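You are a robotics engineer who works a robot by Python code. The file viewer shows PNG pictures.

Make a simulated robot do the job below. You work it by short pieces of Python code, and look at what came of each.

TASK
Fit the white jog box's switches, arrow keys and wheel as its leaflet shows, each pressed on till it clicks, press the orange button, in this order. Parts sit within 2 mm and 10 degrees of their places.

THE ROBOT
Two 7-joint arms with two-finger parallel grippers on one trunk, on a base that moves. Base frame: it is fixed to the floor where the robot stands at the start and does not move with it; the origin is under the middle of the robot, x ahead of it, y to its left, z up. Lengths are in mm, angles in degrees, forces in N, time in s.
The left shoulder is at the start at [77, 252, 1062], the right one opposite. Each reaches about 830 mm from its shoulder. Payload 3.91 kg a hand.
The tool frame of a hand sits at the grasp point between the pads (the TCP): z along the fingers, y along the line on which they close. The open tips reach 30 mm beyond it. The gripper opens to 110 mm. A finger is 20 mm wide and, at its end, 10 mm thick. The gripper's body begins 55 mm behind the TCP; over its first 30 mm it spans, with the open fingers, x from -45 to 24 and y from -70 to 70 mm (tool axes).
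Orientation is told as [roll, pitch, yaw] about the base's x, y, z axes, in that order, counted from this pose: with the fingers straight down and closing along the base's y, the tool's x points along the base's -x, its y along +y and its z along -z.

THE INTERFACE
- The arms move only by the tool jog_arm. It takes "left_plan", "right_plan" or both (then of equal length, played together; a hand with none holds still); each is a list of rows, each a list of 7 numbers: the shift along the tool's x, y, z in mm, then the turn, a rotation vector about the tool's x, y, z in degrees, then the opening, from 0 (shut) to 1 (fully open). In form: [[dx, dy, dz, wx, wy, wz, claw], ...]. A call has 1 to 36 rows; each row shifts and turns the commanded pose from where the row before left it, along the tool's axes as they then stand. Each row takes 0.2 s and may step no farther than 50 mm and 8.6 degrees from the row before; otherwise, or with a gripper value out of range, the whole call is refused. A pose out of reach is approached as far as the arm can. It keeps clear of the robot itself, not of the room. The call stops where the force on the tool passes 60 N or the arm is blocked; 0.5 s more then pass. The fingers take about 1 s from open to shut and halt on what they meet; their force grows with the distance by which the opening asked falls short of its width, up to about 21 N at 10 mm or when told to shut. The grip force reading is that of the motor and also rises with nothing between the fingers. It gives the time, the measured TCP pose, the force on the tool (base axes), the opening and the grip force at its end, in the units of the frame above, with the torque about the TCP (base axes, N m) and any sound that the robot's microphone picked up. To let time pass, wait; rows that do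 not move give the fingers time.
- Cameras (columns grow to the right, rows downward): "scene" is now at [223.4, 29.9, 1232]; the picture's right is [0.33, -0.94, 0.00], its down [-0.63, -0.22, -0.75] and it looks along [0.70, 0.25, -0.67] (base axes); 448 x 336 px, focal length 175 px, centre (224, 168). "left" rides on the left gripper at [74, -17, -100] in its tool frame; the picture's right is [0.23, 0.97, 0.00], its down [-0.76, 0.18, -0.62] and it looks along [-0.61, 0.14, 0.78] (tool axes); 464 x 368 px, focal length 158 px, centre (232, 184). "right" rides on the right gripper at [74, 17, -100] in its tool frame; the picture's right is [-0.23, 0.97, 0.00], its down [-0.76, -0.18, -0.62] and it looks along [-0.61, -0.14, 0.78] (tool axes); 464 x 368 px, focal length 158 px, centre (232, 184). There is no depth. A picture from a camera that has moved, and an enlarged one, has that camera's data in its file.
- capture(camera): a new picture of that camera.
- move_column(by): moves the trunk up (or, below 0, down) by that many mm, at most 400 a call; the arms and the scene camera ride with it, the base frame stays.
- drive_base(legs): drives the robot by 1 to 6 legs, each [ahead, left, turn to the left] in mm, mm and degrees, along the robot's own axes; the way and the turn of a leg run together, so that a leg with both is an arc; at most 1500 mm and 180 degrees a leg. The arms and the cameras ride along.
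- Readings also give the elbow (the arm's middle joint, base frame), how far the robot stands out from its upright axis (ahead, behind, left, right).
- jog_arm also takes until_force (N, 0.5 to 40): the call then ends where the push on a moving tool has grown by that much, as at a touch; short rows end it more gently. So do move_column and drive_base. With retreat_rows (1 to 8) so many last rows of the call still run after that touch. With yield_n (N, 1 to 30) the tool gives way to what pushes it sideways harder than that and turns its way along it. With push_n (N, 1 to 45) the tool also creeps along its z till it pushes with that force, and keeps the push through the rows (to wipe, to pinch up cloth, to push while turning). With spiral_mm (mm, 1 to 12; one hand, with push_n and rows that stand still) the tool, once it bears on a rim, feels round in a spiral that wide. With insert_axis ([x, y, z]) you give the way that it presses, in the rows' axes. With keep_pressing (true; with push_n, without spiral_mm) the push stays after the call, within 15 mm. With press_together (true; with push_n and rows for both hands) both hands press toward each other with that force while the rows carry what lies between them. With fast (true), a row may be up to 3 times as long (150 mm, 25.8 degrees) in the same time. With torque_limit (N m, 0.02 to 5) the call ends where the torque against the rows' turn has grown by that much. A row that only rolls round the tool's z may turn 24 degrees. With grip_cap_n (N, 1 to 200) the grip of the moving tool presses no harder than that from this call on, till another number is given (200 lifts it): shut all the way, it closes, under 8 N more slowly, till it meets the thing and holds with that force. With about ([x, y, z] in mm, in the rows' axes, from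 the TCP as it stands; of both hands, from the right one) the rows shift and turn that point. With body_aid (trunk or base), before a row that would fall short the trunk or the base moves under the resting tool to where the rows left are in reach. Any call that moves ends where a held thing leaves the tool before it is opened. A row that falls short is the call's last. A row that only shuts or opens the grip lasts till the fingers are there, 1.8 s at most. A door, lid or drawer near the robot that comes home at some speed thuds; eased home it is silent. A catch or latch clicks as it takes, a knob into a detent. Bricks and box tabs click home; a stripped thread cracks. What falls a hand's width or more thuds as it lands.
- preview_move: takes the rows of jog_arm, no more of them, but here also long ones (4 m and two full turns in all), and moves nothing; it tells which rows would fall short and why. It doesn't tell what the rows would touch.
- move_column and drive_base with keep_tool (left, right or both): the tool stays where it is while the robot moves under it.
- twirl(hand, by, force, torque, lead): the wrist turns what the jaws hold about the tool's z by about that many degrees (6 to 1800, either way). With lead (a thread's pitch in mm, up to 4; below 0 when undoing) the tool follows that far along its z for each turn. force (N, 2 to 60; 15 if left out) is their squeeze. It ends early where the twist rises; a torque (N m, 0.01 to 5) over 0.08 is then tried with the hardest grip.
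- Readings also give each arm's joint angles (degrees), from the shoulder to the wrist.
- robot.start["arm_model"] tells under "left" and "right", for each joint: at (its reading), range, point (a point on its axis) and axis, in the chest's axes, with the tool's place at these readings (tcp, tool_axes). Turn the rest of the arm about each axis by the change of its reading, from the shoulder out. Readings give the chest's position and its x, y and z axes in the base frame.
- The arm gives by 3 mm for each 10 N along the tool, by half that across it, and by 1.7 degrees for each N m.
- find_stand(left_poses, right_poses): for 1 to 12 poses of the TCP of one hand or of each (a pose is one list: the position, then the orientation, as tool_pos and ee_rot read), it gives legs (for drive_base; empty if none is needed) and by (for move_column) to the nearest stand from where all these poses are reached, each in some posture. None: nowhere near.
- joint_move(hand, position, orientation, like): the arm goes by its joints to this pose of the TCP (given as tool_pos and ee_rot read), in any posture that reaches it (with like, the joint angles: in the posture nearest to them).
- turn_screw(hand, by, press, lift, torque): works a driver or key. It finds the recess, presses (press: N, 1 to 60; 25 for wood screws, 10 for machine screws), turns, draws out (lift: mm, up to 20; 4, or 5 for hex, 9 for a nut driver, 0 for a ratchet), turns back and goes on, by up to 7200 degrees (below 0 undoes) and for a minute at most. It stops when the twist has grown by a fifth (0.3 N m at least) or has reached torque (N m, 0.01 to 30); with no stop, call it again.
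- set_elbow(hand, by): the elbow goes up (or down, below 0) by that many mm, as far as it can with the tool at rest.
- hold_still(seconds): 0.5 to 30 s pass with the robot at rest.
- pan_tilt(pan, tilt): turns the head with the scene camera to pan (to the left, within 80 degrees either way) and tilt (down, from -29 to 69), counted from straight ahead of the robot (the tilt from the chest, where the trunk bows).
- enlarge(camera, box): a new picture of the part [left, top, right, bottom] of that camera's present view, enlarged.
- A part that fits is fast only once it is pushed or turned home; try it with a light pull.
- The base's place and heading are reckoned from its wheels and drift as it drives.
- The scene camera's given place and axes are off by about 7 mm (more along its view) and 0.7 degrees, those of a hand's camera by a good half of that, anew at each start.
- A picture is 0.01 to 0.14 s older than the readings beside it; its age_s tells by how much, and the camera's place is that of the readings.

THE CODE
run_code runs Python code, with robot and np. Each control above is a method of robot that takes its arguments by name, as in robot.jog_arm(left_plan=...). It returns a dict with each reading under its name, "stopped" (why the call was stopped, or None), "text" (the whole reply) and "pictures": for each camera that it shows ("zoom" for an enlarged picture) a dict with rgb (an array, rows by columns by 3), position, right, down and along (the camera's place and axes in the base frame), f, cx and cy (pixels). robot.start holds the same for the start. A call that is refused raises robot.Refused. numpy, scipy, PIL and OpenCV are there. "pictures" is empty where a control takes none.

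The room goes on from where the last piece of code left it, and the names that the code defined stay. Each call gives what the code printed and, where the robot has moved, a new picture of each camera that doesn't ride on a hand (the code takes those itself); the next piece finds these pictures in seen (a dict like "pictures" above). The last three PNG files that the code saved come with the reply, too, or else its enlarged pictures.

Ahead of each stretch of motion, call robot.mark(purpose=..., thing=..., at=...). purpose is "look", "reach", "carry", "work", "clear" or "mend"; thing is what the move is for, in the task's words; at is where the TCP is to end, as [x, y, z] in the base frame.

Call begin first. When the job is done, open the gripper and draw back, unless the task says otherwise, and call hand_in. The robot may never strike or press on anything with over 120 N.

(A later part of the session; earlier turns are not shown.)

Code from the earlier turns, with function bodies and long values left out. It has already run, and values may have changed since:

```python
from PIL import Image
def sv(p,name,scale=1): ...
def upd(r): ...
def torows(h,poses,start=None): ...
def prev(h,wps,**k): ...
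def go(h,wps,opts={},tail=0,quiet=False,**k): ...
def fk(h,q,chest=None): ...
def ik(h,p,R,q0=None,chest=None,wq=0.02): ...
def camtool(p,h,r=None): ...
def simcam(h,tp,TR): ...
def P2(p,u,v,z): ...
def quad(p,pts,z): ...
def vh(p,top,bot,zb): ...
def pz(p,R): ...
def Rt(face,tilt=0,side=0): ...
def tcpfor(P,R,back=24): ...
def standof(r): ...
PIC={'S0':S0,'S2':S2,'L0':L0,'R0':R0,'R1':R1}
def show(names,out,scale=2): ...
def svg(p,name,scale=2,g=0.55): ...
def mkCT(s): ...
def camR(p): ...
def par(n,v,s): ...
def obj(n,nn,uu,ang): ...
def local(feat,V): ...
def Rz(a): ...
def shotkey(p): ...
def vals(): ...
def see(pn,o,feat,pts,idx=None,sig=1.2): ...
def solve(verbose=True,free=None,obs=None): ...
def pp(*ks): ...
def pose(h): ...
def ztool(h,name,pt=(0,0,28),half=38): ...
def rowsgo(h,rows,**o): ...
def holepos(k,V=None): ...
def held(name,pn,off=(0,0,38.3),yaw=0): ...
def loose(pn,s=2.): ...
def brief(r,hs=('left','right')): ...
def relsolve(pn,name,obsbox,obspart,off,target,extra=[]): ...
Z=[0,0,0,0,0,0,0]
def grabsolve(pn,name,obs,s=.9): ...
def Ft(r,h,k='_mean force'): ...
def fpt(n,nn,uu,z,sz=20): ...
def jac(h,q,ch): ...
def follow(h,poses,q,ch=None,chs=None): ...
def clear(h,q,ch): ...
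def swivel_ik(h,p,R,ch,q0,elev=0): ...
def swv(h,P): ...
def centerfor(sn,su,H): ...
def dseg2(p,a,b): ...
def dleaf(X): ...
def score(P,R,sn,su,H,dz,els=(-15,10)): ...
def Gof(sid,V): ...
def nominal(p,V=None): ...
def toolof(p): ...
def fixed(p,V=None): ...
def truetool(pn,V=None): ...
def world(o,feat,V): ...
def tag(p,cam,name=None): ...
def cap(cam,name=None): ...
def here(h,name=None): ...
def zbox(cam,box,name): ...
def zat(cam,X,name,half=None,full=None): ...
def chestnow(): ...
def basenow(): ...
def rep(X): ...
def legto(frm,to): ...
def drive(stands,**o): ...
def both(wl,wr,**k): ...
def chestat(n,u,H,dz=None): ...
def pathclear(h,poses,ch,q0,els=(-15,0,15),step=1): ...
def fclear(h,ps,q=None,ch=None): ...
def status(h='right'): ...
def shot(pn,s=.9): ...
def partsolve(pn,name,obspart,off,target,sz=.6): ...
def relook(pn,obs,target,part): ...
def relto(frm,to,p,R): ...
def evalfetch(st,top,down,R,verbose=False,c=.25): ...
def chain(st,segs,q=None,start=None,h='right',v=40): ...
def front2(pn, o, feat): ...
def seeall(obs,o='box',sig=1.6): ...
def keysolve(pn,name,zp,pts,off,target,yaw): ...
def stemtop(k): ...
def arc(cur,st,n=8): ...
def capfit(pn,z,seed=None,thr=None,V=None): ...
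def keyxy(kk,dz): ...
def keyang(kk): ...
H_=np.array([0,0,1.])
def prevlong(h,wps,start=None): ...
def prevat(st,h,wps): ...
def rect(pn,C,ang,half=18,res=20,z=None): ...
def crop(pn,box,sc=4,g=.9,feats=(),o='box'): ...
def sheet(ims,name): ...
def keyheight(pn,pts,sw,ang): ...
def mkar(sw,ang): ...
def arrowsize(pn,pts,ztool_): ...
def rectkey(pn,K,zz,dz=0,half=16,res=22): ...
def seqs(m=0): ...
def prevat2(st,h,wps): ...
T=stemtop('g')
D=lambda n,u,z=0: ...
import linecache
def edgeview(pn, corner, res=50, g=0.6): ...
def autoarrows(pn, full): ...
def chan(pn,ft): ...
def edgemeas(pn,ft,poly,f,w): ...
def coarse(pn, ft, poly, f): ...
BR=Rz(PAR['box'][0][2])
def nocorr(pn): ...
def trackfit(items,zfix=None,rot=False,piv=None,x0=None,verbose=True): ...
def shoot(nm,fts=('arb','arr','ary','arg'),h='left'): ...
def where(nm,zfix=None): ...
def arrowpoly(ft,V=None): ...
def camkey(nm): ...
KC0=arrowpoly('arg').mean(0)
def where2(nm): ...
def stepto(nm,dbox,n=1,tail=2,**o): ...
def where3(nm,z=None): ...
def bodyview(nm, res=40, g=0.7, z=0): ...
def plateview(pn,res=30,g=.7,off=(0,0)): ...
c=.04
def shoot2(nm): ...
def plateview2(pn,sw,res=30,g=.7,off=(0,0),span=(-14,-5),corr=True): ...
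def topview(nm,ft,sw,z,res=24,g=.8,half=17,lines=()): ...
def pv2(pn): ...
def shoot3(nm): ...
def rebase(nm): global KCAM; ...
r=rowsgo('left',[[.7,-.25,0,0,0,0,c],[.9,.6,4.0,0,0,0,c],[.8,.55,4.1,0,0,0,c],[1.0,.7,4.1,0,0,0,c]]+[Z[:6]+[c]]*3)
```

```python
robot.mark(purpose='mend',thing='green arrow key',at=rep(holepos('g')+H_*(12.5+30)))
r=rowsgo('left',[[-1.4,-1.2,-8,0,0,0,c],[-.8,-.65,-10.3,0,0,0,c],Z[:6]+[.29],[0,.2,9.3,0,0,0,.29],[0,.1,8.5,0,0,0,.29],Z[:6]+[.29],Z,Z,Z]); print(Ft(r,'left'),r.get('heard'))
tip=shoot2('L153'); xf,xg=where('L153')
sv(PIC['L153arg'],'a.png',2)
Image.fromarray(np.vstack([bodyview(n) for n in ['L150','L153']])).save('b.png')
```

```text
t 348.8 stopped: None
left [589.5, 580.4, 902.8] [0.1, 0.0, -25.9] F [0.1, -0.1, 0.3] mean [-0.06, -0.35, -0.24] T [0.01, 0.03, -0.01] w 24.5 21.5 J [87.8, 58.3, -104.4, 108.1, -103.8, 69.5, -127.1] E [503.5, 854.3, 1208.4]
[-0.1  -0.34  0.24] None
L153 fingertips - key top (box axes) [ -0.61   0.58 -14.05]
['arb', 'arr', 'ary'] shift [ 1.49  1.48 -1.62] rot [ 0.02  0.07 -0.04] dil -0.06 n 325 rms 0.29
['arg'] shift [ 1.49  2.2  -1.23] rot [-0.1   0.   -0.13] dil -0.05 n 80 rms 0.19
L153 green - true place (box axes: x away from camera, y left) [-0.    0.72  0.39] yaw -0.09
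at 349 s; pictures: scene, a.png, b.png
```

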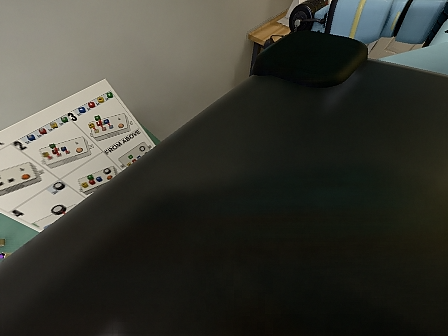

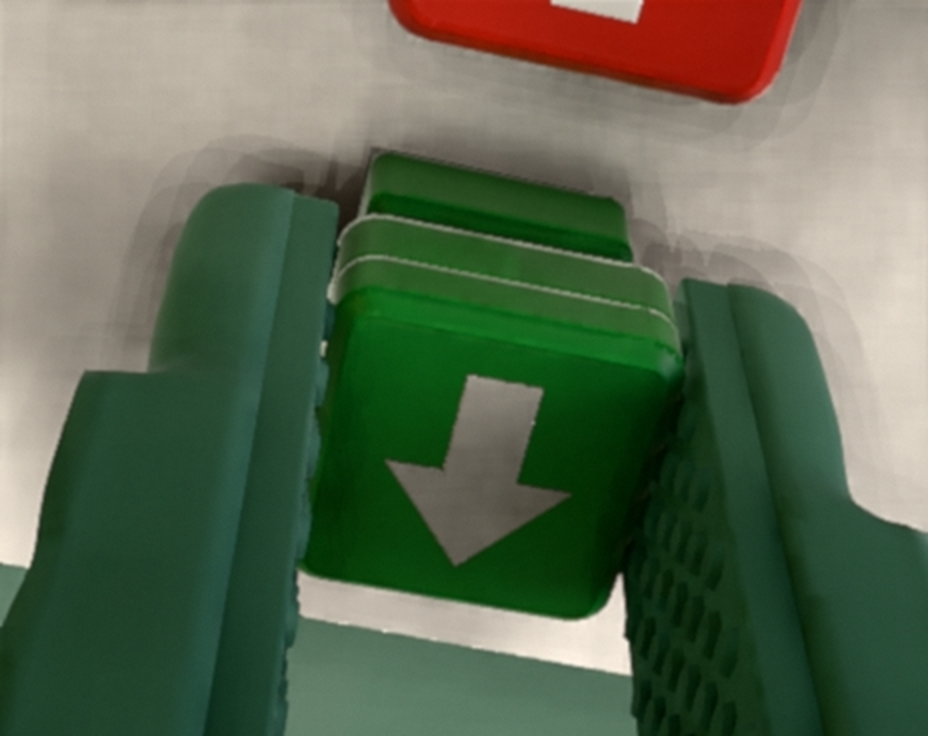

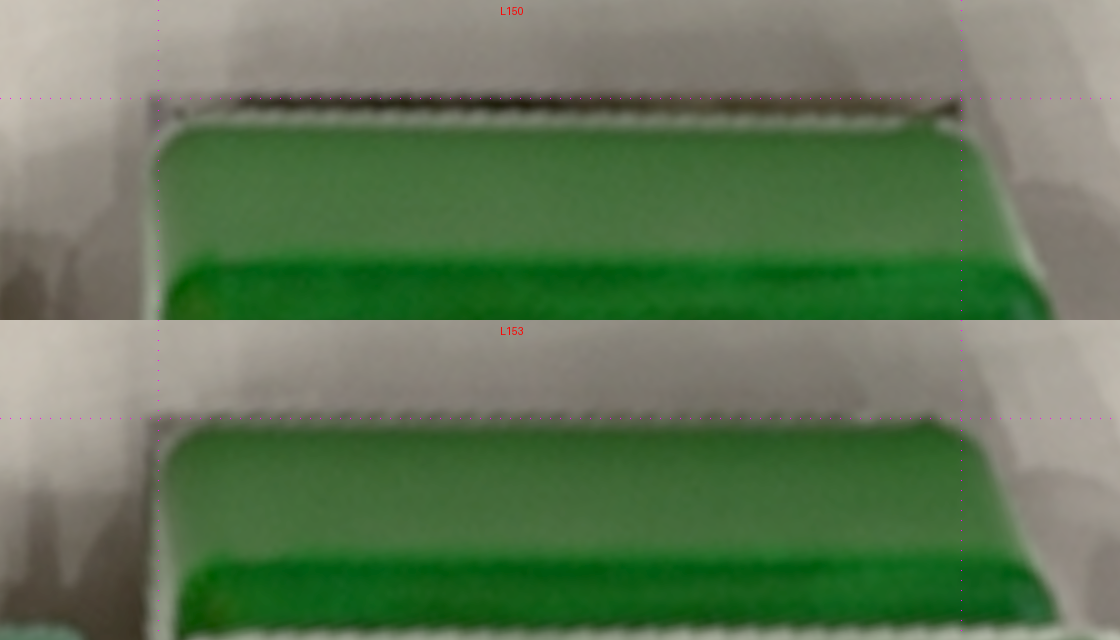

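```python
xf,xg=where('L153',.15); o_,B_=camkey('L153'); KCAM=B_.T@(KC0+BR@xg[:3]-o_)
r=rowsgo('left',[[0,-.45,-1.7,0,0,1,0]]+[[0,0,0,0,0,2.2,0]]*2+[[0,0,0,0,0,1.2,0]]*4+[Z],torque_limit=.25); print(Ft(r,'left','_contact_force'),Ft(r,'left','_torque'),r.get('heard'))
shoot('L154'); e=where2('L154')
if 'torque' in (r['stopped'] or '') and .9<e[2]<2.6:
    for i in range(3):
        r=rowsgo('left',[[0,0,-2.2,0,0,.4,0]]+[Z]*2); F=Ft(r,'left'); print(F,Ft(r,'left','_torque'),r.get('heard'))
        if r.get('heard') or F[2]<1+i*2: break
    shoot('L155'); e=where2('L155'); sv(PIC['L155arg'],'a.png',2)
else: sv(PIC['L154arg'],'a.png',2)
```

```text
['arb', 'arr', 'ary'] shift [ 1.49  1.48 -1.62] rot [ 0.02  0.07 -0.04] dil -0.06 n 325 rms 0.29
['arg'] shift [ 1.64  2.23 -1.47] rot [-0.1  -0.02 -0.13] dil 0.01 n 80 rms 0.19
L153 green - true place (box axes: x away from camera, y left) [0.16 0.76 0.15] yaw -0.09
t 351.0 stopped: stopped in row 6 (left hand): the torque grew by the amount asked; the commanded pose is now the measured one
left [588.4, 580.1, 904.7] [0.2, 0.0, -33.1] F [-1.0, -1.2, -0.4] mean None T [0.04, 0.02, 0.24] w 24.5 20.9 J [88.0, 58.3, -104.5, 108.3, -103.7, 69.6, -134.2] E [503.6, 854.9, 1209.4]
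[ 0.18 -1.55  0.39] [-0.02  0.04 -0.24] None
L154 box shift [ 2.28  2.09 -0.82] [ 0.09  0.03 -0.12] | slip in grip [-0.  0.  0.] | green - seat (box axes) [0.05 0.45 1.55] yaw -7.45
t 351.7 stopped: None
left [589.3, 580.1, 907.4] [0.1, -0.1, -34.0] F [-0.4, -0.1, -0.2] mean [0.15, 0.79, -0.34] T [0.01, 0.02, -0.01] w 24.5 20.8 J [88.2, 58.4, -104.4, 108.4, -103.6, 69.7, -135.1] E [503.6, 854.9, 1209.4]
  >> heard: pop
[0.32 0.74 0.34] [0.   0.02 0.01] pop
L155 box shift [2.8  2.81 0.05] [ 0.05  0.03 -0.1 ] | slip in grip [-0.03  0.    0.  ] | green - seat (box axes) [0.44 0.22 3.58] yaw -8.15
at 352 s; pictures: scene, a.png
```

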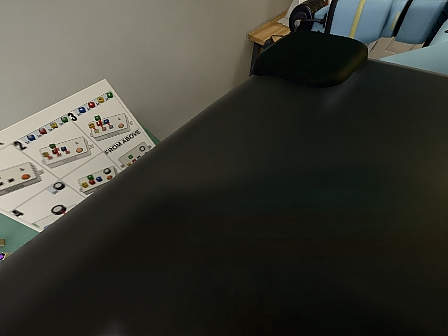

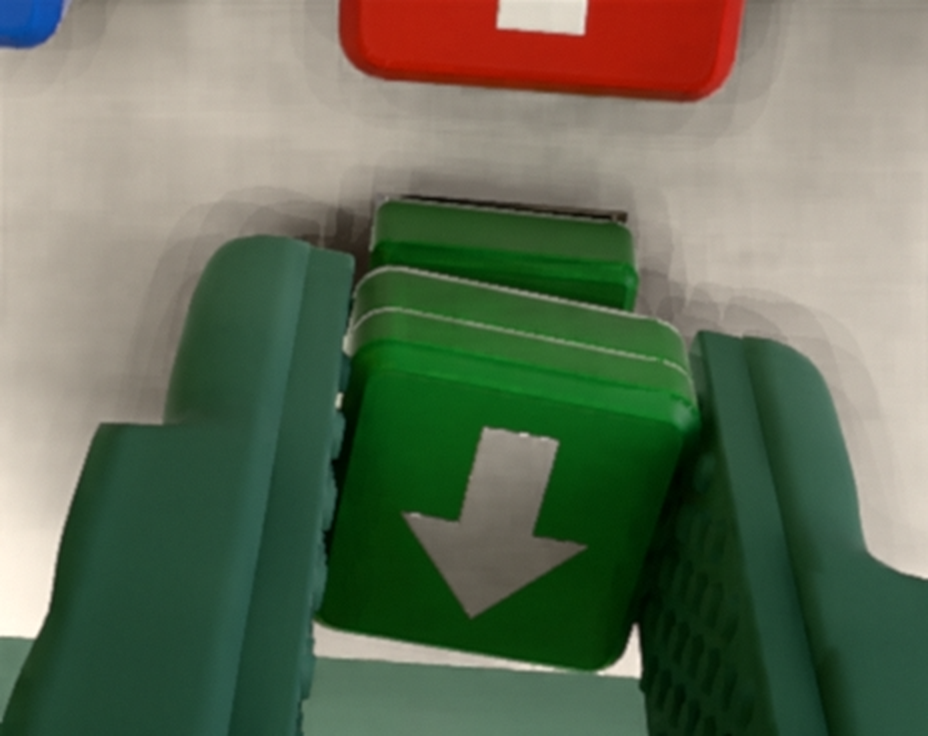

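```python
robot.mark(purpose='mend',thing='green switch',at=rep(holepos('g')+H_*(19.3+30)+BR[:,1]*16.3))
r=rowsgo('left',[[0,0,-4.4,0,0,-2,0],[0,0,-4.2,0,0,-4.2,0],[-.6,7,0,0,0,-2,0],[-.3,8.6,0,0,0,0,0],[0,.7,1.4,0,0,0,0],[0,0,2.6,0,0,0,0],[0,0,2.6,0,0,0,0],Z,Z]); print(Ft(r,'left'),r.get('heard'))
tip=shoot3('L156')
sv(PIC['L156arg'],'a.png',2)
Image.fromarray(np.vstack([bodyview(n) for n in ['L141','L156']])).save('b.png')
```

```text
t 353.6 stopped: None
left [597.9, 594.0, 909.2] [0.2, -0.1, -25.6] F [-1.0, 0.1, 1.7] mean [-0.42, 0.13, 1.78] T [-0.03, 0.03, 0.01] w 24.5 20.3 J [87.8, 60.4, -103.3, 107.7, -103.0, 70.0, -129.6] E [500.0, 863.8, 1210.8]
[ 0.43 -0.06 -1.78] None
L156 fingertip rel. hole [ 0.01 -0.29 19.73] rpy [  0.   -0.1 -25.9]
at 354 s; pictures: scene, a.png, b.png
```

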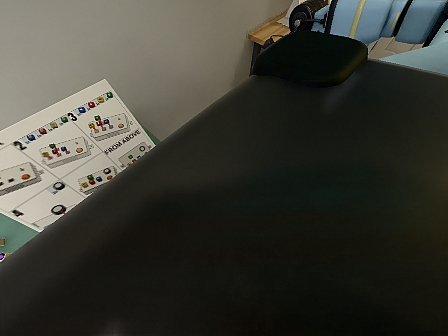

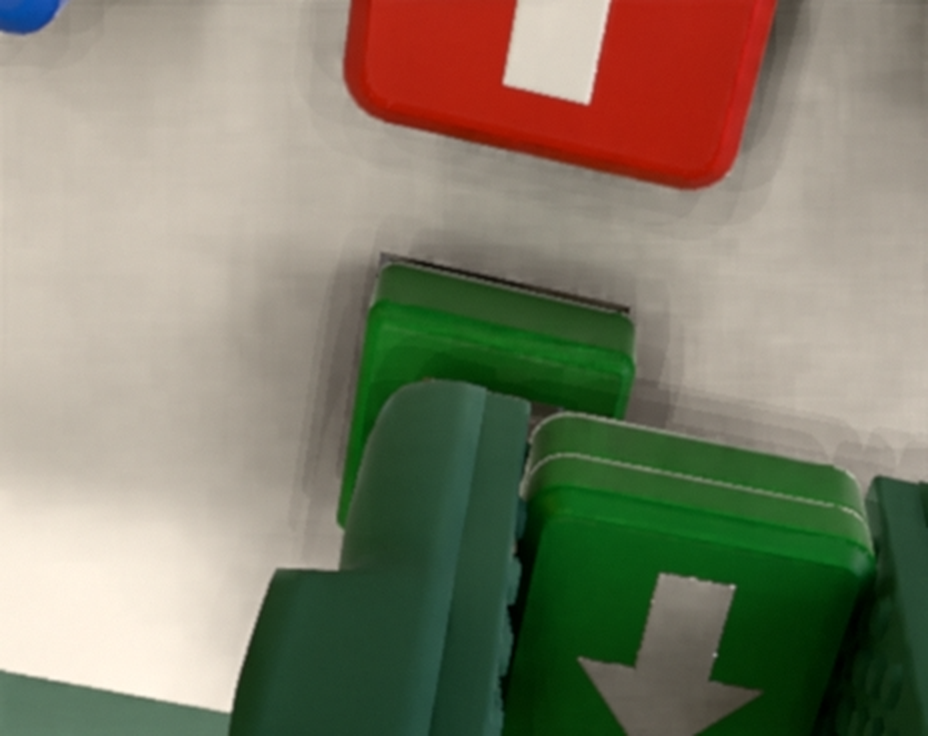

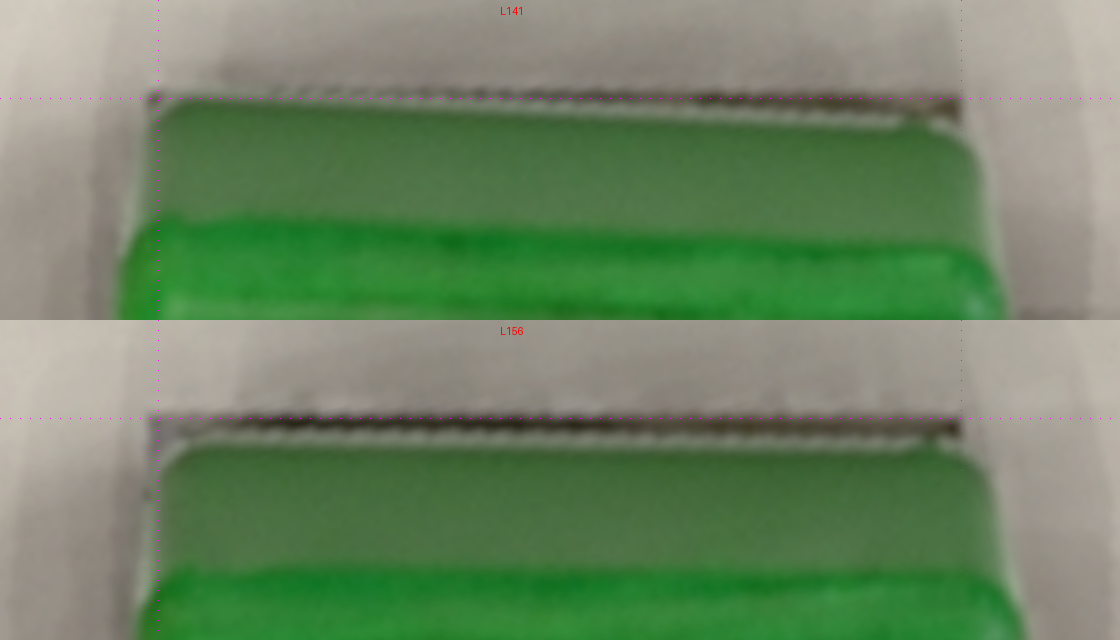

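```python
robot.mark(purpose='work',thing='green switch',at=rep(holepos('g')+H_*(17.8+30)+BR[:,1]*16.3))
r=rowsgo('left',[[.45,-.25,.3,0,0,0,0],[.8,.9,3.6,0,0,0,0],[.7,.8,3.8,0,0,0,0],[.8,.9,3.6,0,0,0,0],Z,Z,Z]); F=Ft(r,'left'); print(F,r.get('heard'))
tip=shoot3('L157')
sv(PIC['L157arg'],'a.png',2)
Image.fromarray(np.vstack([bodyview(n) for n in ['L142','L157']])).save('b.png')
```

```text
t 355.1 stopped: None
left [596.8, 594.7, 907.5] [-0.8, -0.8, -25.6] F [0.1, -2.6, 21.6] mean [-0.09, -1.98, 21.6] T [-0.37, 0.1, 0.01] w 24.4 21.1 J [87.2, 61.0, -103.1, 107.9, -103.3, 68.7, -130.0] E [496.9, 867.6, 1209.5]
  >> heard: snap
[ -1.08  -2.13 -21.56] snap
L157 fingertip rel. hole [-0.78 -0.43 18.36] rpy [ -0.8  -0.8 -26. ]
at 355 s; pictures: scene, a.png, b.png
```

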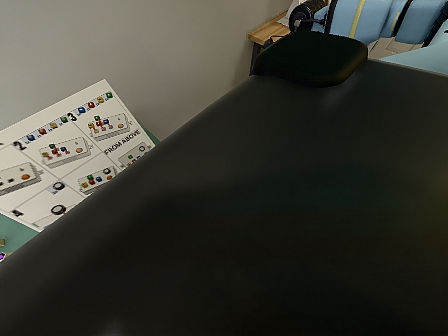

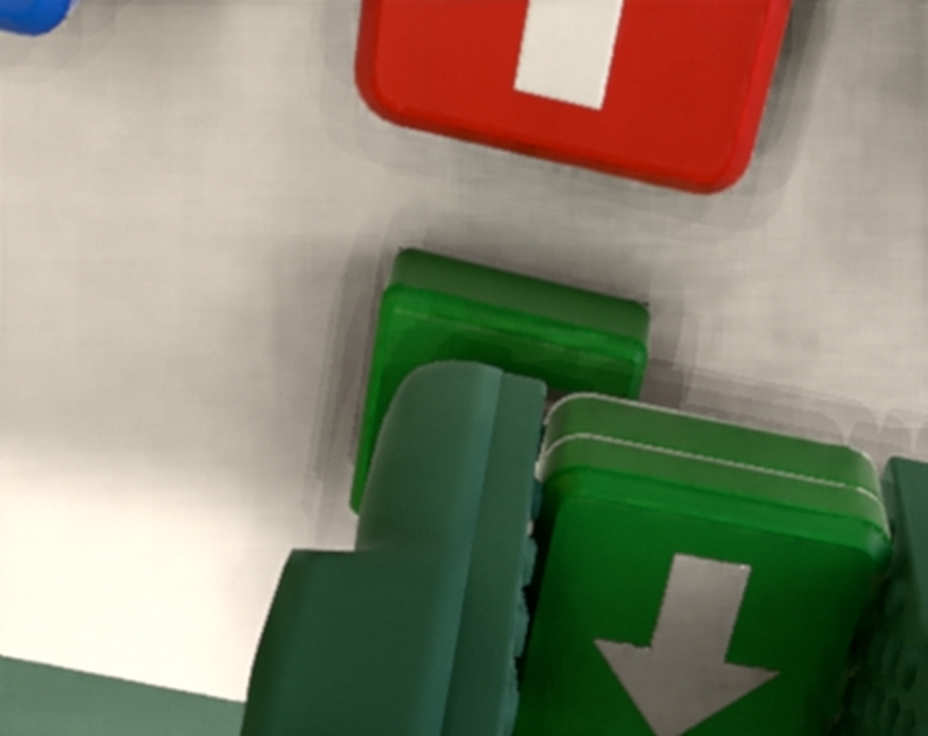

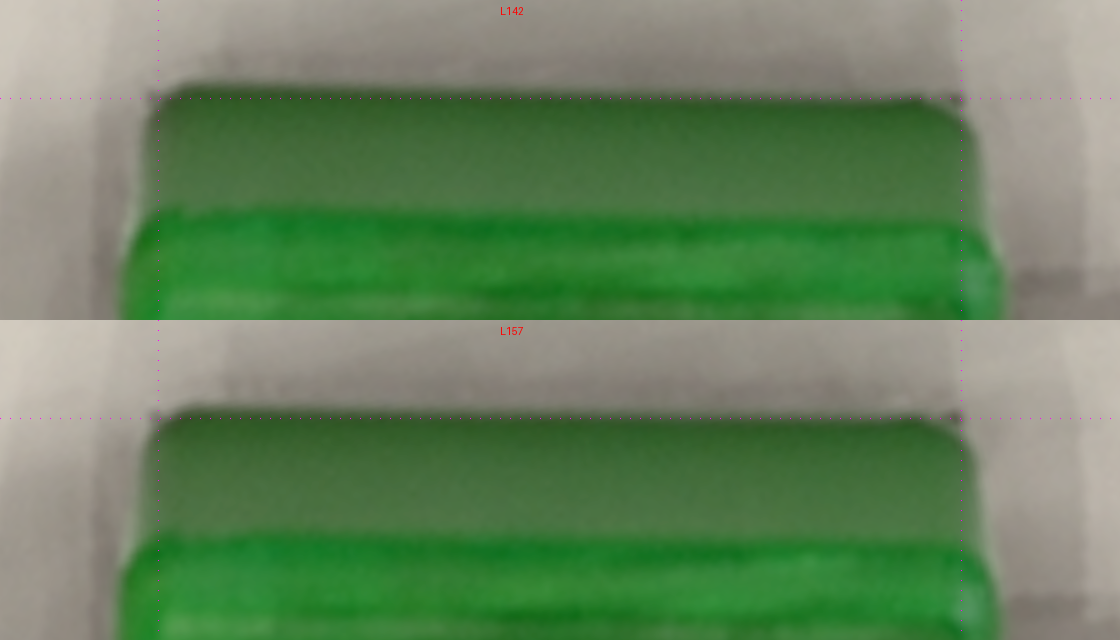

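```python
robot.mark(purpose='carry',thing='green arrow key',at=rep(holepos('g')+H_*(21+30)))
r=rowsgo('left',[[-1.3,-1.7,-3.2,0,0,0,0],[-.75,-.8,-3.2,0,0,0,0],[-.7,-.75,-3.0,0,0,0,0],[0,0,-3.5,0,0,0,0],[0,0,-3.2,0,0,0,0],[.4,-8,0,0,0,.4,0],[.5,-8.2,0,0,0,.4,0],[0,0,3.2,0,0,0,0],Z,Z]); print(Ft(r,'left'),r.get('heard'))
shoot('L158'); e=where2('L158'); where3('L158')
sv(PIC['L158arg'],'a.png',2)
Image.fromarray(np.vstack([bodyview(n) for n in ['L143','L158']])).save('b.png')
```

```text
t 357.2 stopped: None
left [588.9, 580.3, 910.8] [0.2, -0.3, -26.4] F [-0.2, -0.2, 0.6] mean [-0.08, 0.17, -0.4] T [0.04, 0.06, -0.02] w 24.6 20.8 J [87.5, 58.8, -102.8, 109.0, -103.9, 70.8, -127.4] E [500.8, 857.4, 1209.1]
[0.15 0.12 0.4 ] None
L158 box shift [ 2.81  2.16 -2.38] [0.07 0.01 0.  ] | slip in grip [ 0. -0.  0.] | green - seat (box axes) [0.09 0.11 7.74] yaw -0.54
L158 green - seat [-0.4   0.01  8.49] rot [-0.55 -0.35 -0.61]
at 357 s; pictures: scene, a.png, b.png
```

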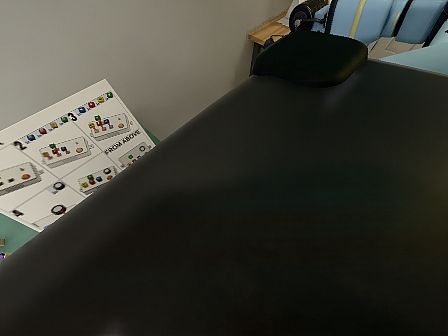

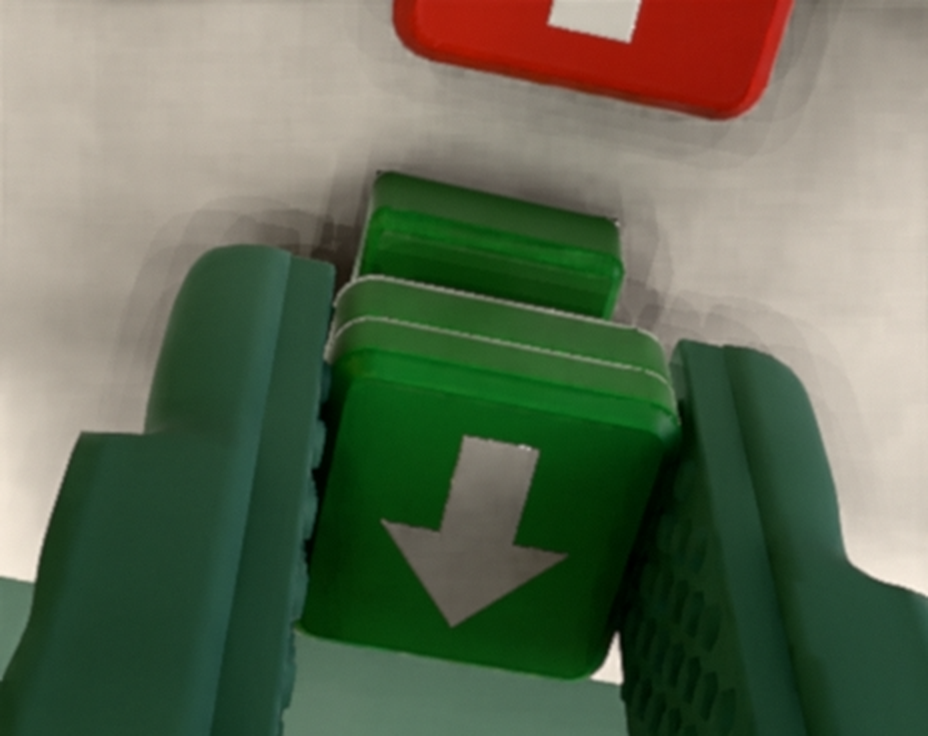

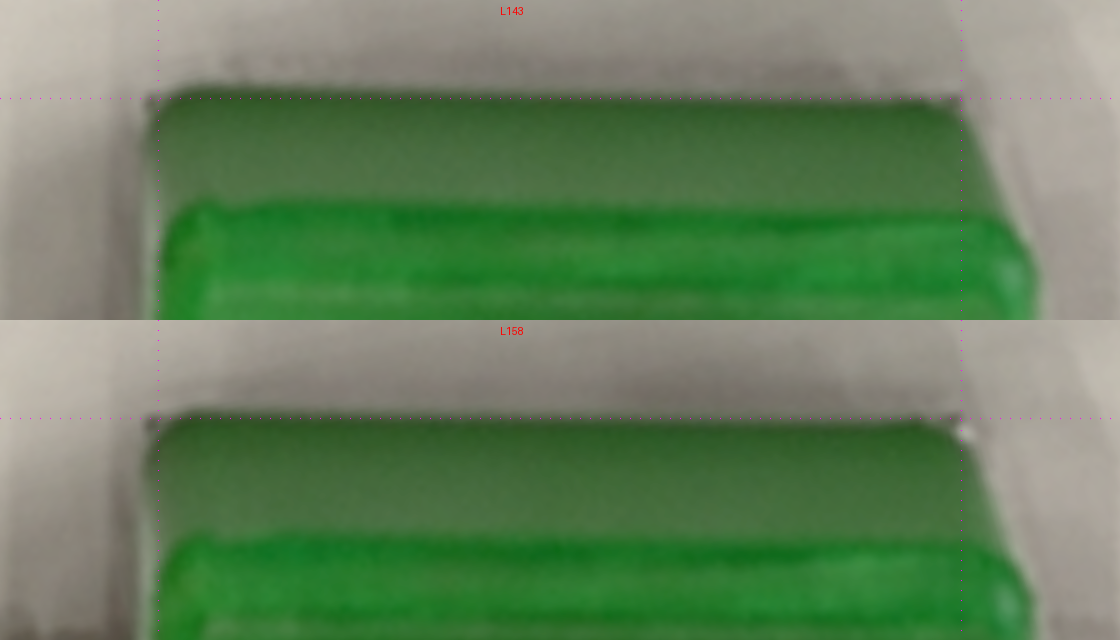

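```python
r=rowsgo('left',[[0,0,3.3,0,0,0,0],[0,0,3.2,0,0,0,0],Z,Z]); F=Ft(r,'left'); print(F,r.get('heard'))
shoot('L159'); e=where2('L159')
if not r.get('heard') and np.abs(F[:2]).max()<.7 and e[2]<2.6 and np.abs(e[:2]).max()<.7:
    r=rowsgo('left',[Z[:6]+[.29]]); print(r.get('heard'))
    shoot('L160'); where('L160'); sv(PIC['L160arg'],'a.png',2)
else: sv(PIC['L159arg'],'a.png',2)
```

```text
t 358.1 stopped: None
left [588.5, 580.3, 903.8] [0.2, -0.3, -26.4] F [-0.2, -0.3, 0.1] mean [-0.13, 0.04, 0.47] T [0.0, 0.0, -0.01] w 24.6 20.8 J [86.7, 58.4, -103.0, 108.4, -104.4, 70.1, -127.4] E [505.0, 853.8, 1206.7]
[ 0.13 -0.02 -0.47] None
L159 box shift [ 1.59  1.77 -0.74] [ 0.03  0.05 -0.04] | slip in grip [0.01 0.   0.  ] | green - seat (box axes) [ 0.3  -0.13  0.97] yaw -0.6
t 358.9 stopped: None
left [588.6, 580.2, 904.0] [0.2, -0.3, -26.4] F [0.1, 1.4, -0.3] mean [-0.04, -0.03, 0.59] T [0.03, 0.0, 0.02] w 31.6 0.1 J [86.8, 58.4, -102.9, 108.4, -104.5, 70.1, -127.4] E [505.0, 853.8, 1206.7]
None
['arb', 'arr', 'ary'] shift [ 1.55  1.73 -0.76] rot [ 0.04  0.05 -0.04] dil -0.05 n 325 rms 0.3
['arg'] shift [1.83 1.37 0.49] rot [ 0.04 -0.02 -0.59] dil 0.09 n 80 rms 0.23
L160 green - true place (box axes: x away from camera, y left) [ 0.28 -0.36  1.25] yaw -0.55
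at 359 s; pictures: scene, a.png
```

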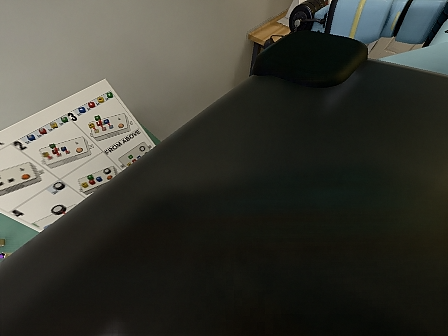

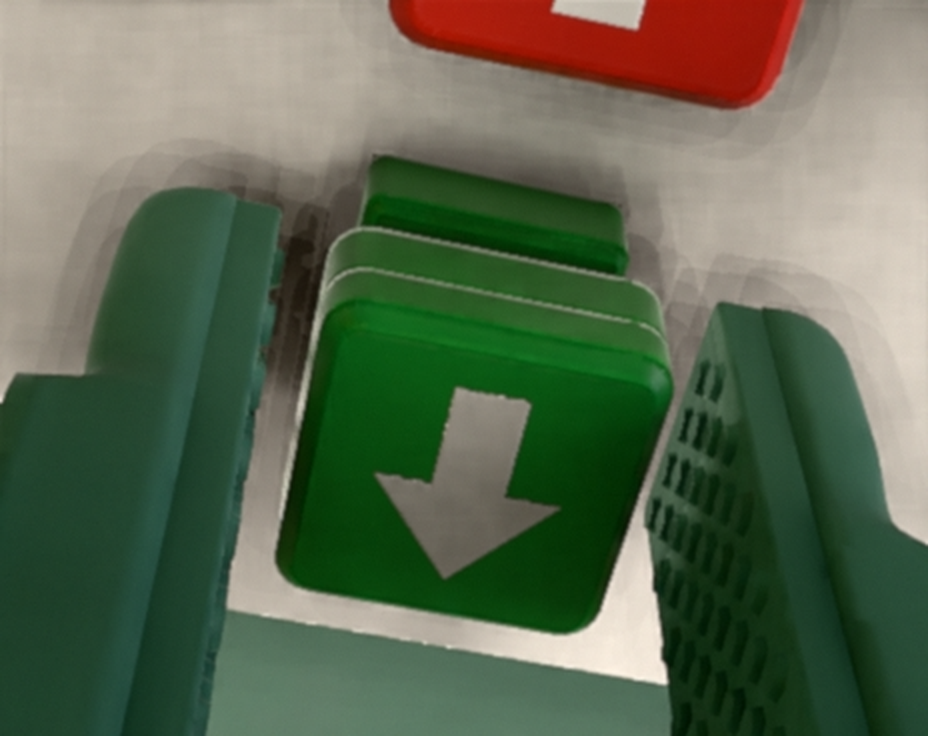

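```python
robot.mark(purpose='work',thing='green arrow key',at=rep(T+H_*(6.4+30-3.8)))
r=rowsgo('left',[[0,0,-9,0,0,0,.29],[-.5,0,-9,0,0,0,.29],[0,0,0,0,0,0,c],[0,0,2.4,0,0,0,c],[0,0,1.4,0,0,0,c],[.3,.35,1.2,0,0,0,c]]+[Z[:6]+[c]]*3); print(Ft(r,'left'),r.get('heard'))
tip=shoot2('L161')
sv(PIC['L161arg'],'a.png',2)
Image.fromarray(np.hstack([topview('L160','arg','g',16+1.25,lines=(12.55,)),topview('L161','arg','g',16+tip[2]-.7,lines=(12.55,))])).save('b.png')
```

```text
t 361.4 stopped: None
left [588.3, 579.6, 917.7] [0.1, -0.3, -26.4] F [1.5, -0.6, 0.5] mean [0.3, -0.44, 0.69] T [-0.02, -0.01, -0.01] w 5.0 0.0 J [87.9, 59.1, -102.1, 109.4, -103.4, 71.7, -127.6] E [504.6, 858.6, 1210.1]
[-0.47 -0.26 -0.69] None
L161 fingertips - key top (box axes) [ 0.37 -0.04  0.28]
at 361 s; pictures: scene, a.png, b.png
```

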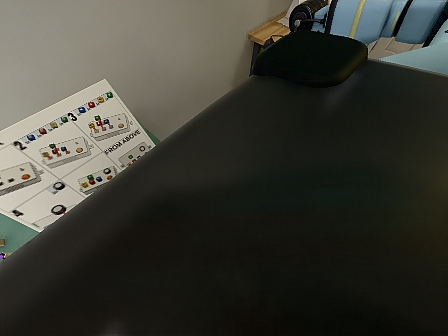

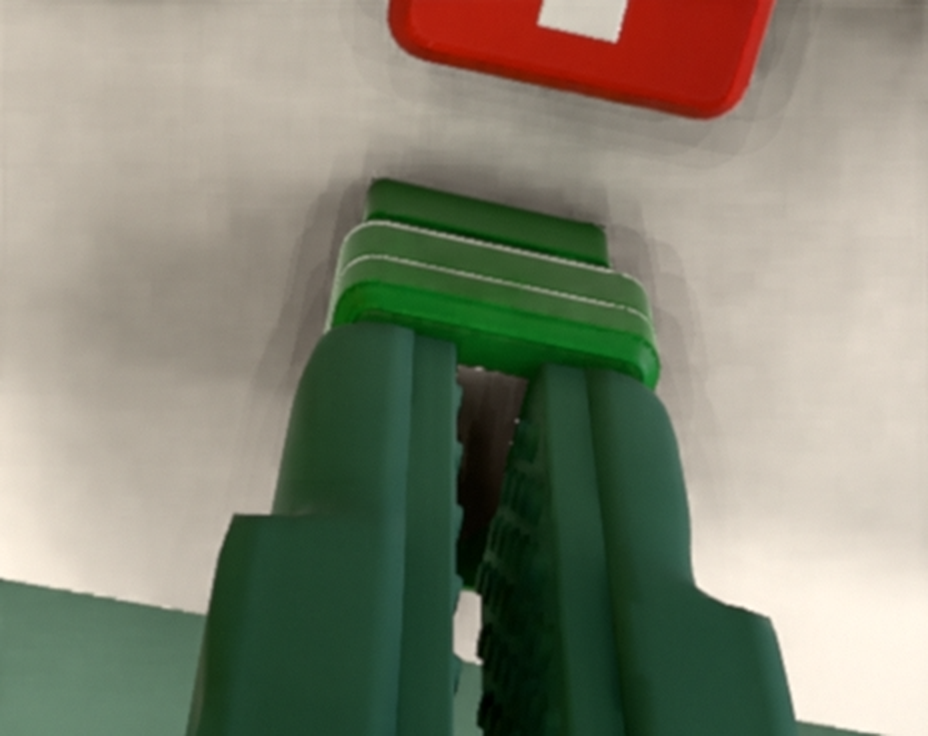

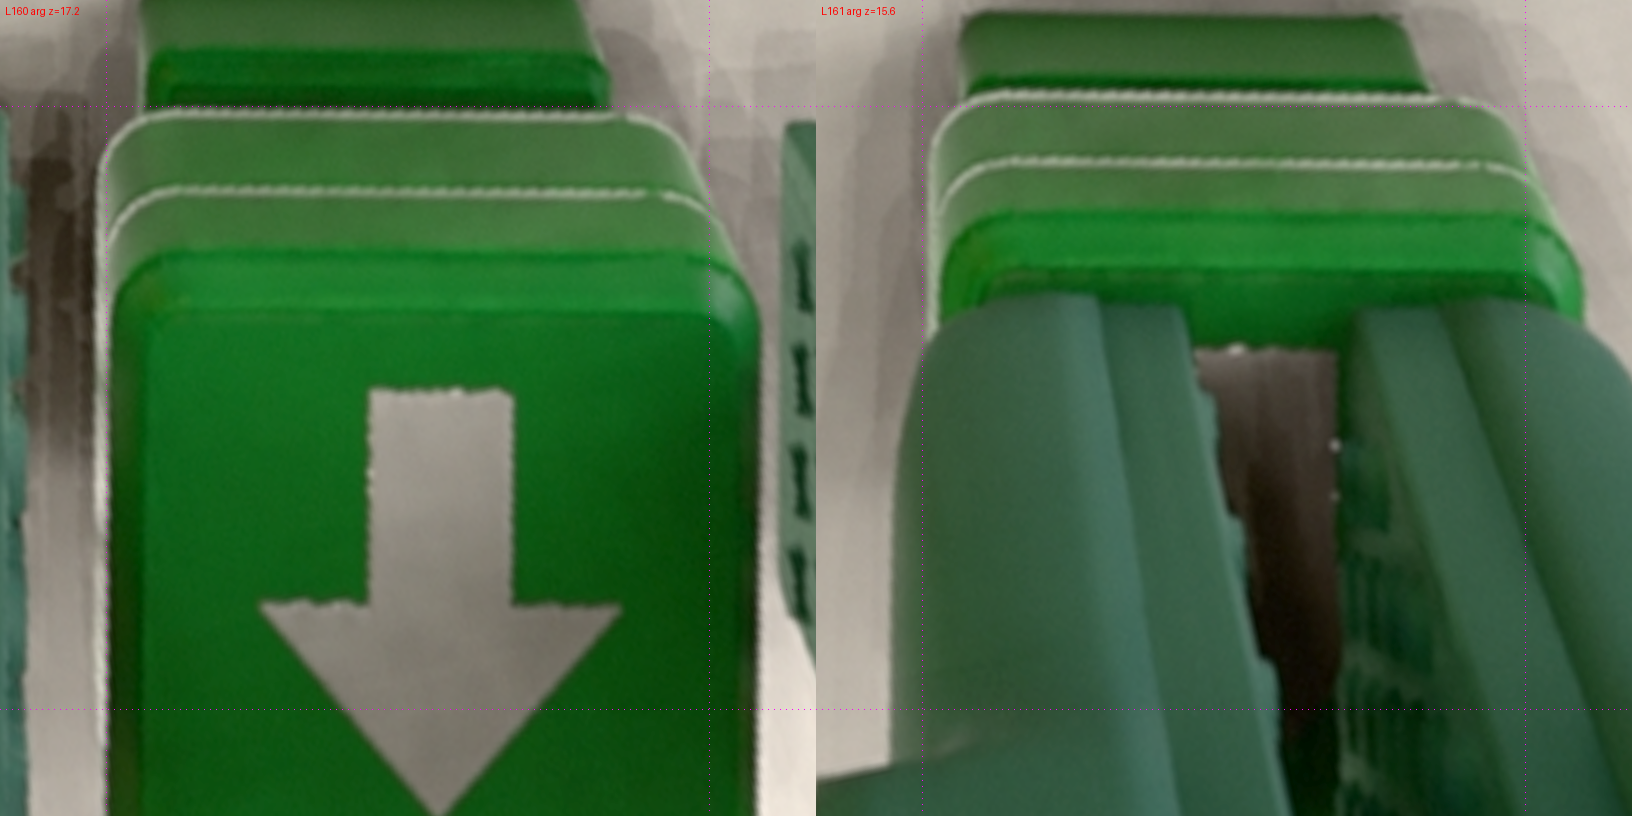

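```python
r=rowsgo('left',[[-.3,-.35,1.4,0,0,0,c],[.25,.15,1.5,0,0,0,c],[.25,.15,1.5,0,0,0,c]]+[Z[:6]+[c]]*3); print(Ft(r,'left'),r.get('heard'))
tip=shoot2('L162')
sv(PIC['L162arg'],'a.png',2)
Image.fromarray(np.vstack([bodyview(n) for n in ['L158','L162']])).save('b.png')
```

```text
t 362.7 stopped: None
left [587.9, 579.1, 914.7] [0.1, -0.3, -26.4] F [0.5, -0.9, 4.4] mean [0.77, -0.89, 5.24] T [0.01, -0.01, 0.02] w 4.9 0.1 J [87.5, 59.0, -102.1, 109.4, -103.8, 71.4, -127.4] E [503.0, 855.1, 1206.9]
  >> heard: snap, pop
[-1.11 -0.45 -5.24] snap, pop
L162 fingertips - key top (box axes) [-0.18 -0.82 -2.29]
at 363 s; pictures: scene, a.png, b.png
```

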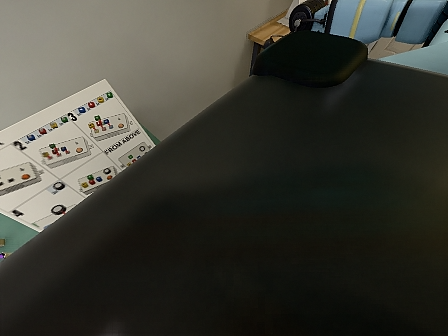

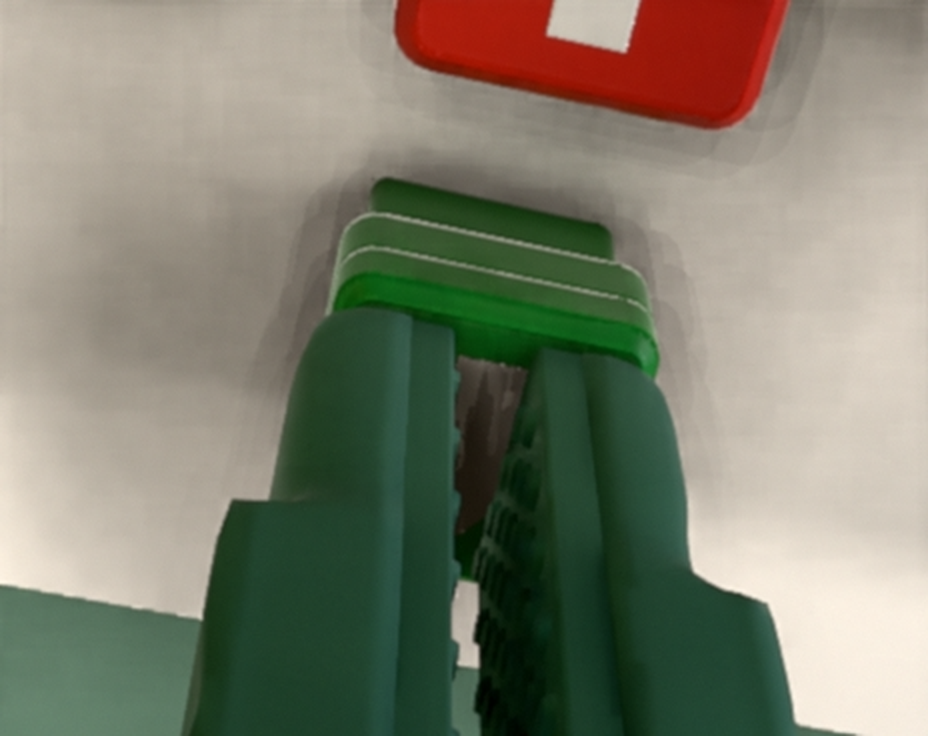

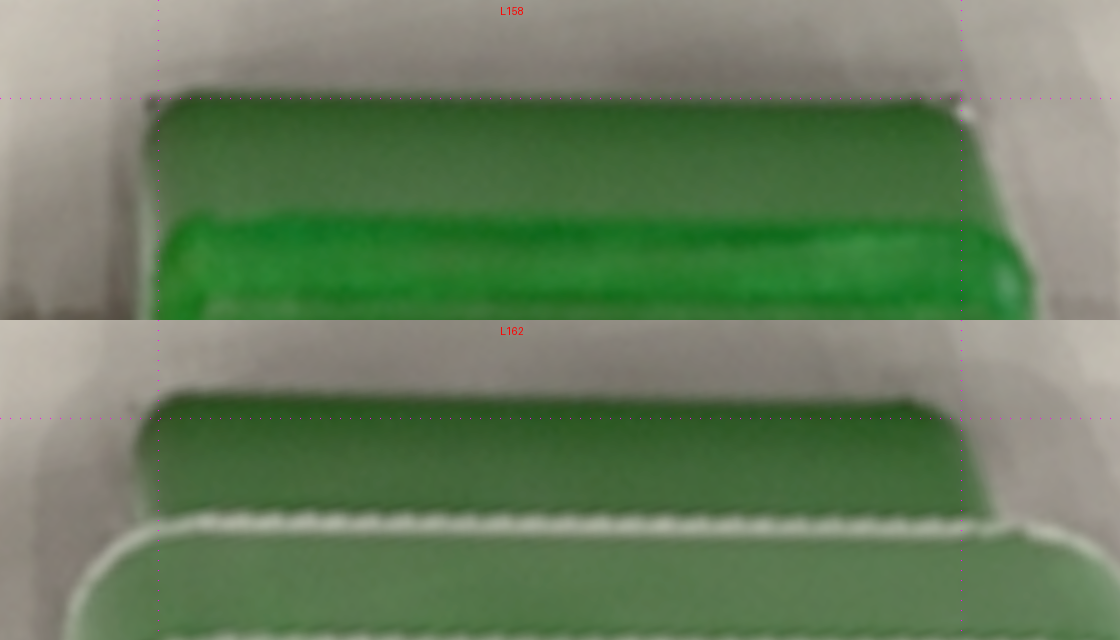

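```python
ks=['R27a','R28a','R29a','R31a']
ims=[plateview2(k,'b',res=26,g=.9,span=(-13,3)) for k in ks]
Image.fromarray(np.vstack([np.hstack(ims[:2]),np.hstack(ims[2:])])).save('a.png')
for k in ks+['R30a','R26a']:
    f=fixed(PIC[k]); print(k,(BR.T@(f['position']-holepos('b'))).round(1))
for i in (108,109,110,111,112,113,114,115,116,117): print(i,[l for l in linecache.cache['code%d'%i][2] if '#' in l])
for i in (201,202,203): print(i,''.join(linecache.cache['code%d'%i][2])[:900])
```

```text
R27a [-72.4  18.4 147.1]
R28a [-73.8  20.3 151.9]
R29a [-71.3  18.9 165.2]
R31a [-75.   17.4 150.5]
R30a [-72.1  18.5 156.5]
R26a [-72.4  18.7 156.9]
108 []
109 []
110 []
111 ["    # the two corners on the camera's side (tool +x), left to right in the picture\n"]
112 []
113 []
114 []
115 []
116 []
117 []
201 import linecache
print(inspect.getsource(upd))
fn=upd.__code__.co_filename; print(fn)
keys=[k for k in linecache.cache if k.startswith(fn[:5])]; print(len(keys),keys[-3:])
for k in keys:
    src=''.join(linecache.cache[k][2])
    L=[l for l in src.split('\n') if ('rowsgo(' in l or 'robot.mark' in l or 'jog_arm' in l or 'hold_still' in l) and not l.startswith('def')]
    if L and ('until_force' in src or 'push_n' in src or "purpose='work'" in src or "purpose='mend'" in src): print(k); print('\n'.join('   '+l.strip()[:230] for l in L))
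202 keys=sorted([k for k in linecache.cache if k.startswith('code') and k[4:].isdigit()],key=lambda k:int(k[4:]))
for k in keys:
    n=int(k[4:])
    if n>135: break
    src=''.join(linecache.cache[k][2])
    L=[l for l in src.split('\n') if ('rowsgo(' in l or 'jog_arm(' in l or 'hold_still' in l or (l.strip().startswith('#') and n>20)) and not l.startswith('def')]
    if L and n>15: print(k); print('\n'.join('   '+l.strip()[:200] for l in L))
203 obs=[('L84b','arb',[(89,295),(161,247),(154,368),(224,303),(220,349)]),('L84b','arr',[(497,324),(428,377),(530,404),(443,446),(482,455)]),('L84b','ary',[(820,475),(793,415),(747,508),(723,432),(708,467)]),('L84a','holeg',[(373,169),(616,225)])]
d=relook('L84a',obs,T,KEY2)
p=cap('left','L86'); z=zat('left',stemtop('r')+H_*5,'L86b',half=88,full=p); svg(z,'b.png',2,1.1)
at 363 s; pictures: a.png
```

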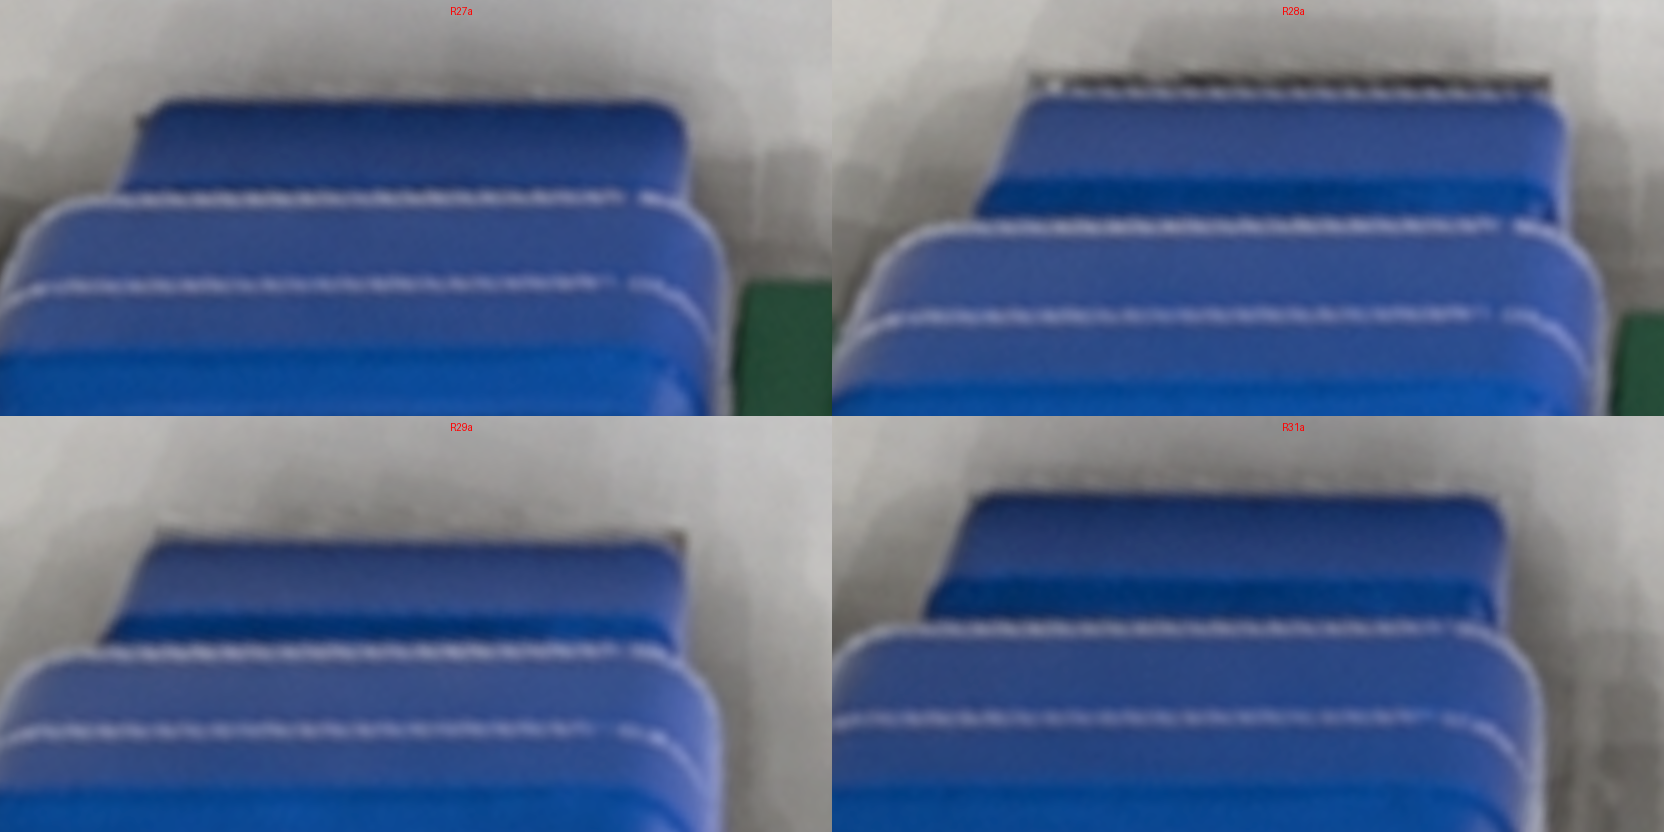

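```python
robot.mark(purpose='mend',thing='green switch',at=rep(T+H_*(6.4+30-3.8)))
r=rowsgo('left',[[-.55,0,.3,0,0,0,c],[-.45,.1,.3,0,0,0,c]]+[Z[:6]+[c]]*3); print(Ft(r,'left'),r.get('heard'))
tip=shoot2('L163')
Image.fromarray(np.vstack([bodyview(n) for n in ['L158','L162','L163']])).save('b.png')
```

```text
t 363.8 stopped: None
left [588.3, 578.9, 914.6] [0.1, -0.1, -26.4] F [-2.2, 0.6, 8.2] mean [-1.55, 0.65, 8.04] T [0.01, 0.09, 0.01] w 4.9 0.0 J [87.5, 58.8, -102.1, 109.0, -103.5, 71.5, -127.6] E [502.5, 857.3, 1208.3]
[ 1.66 -0.09 -8.04] None
L163 fingertips - key top (box axes) [ 0.2  -0.87 -2.38]
at 364 s; pictures: scene, b.png
```

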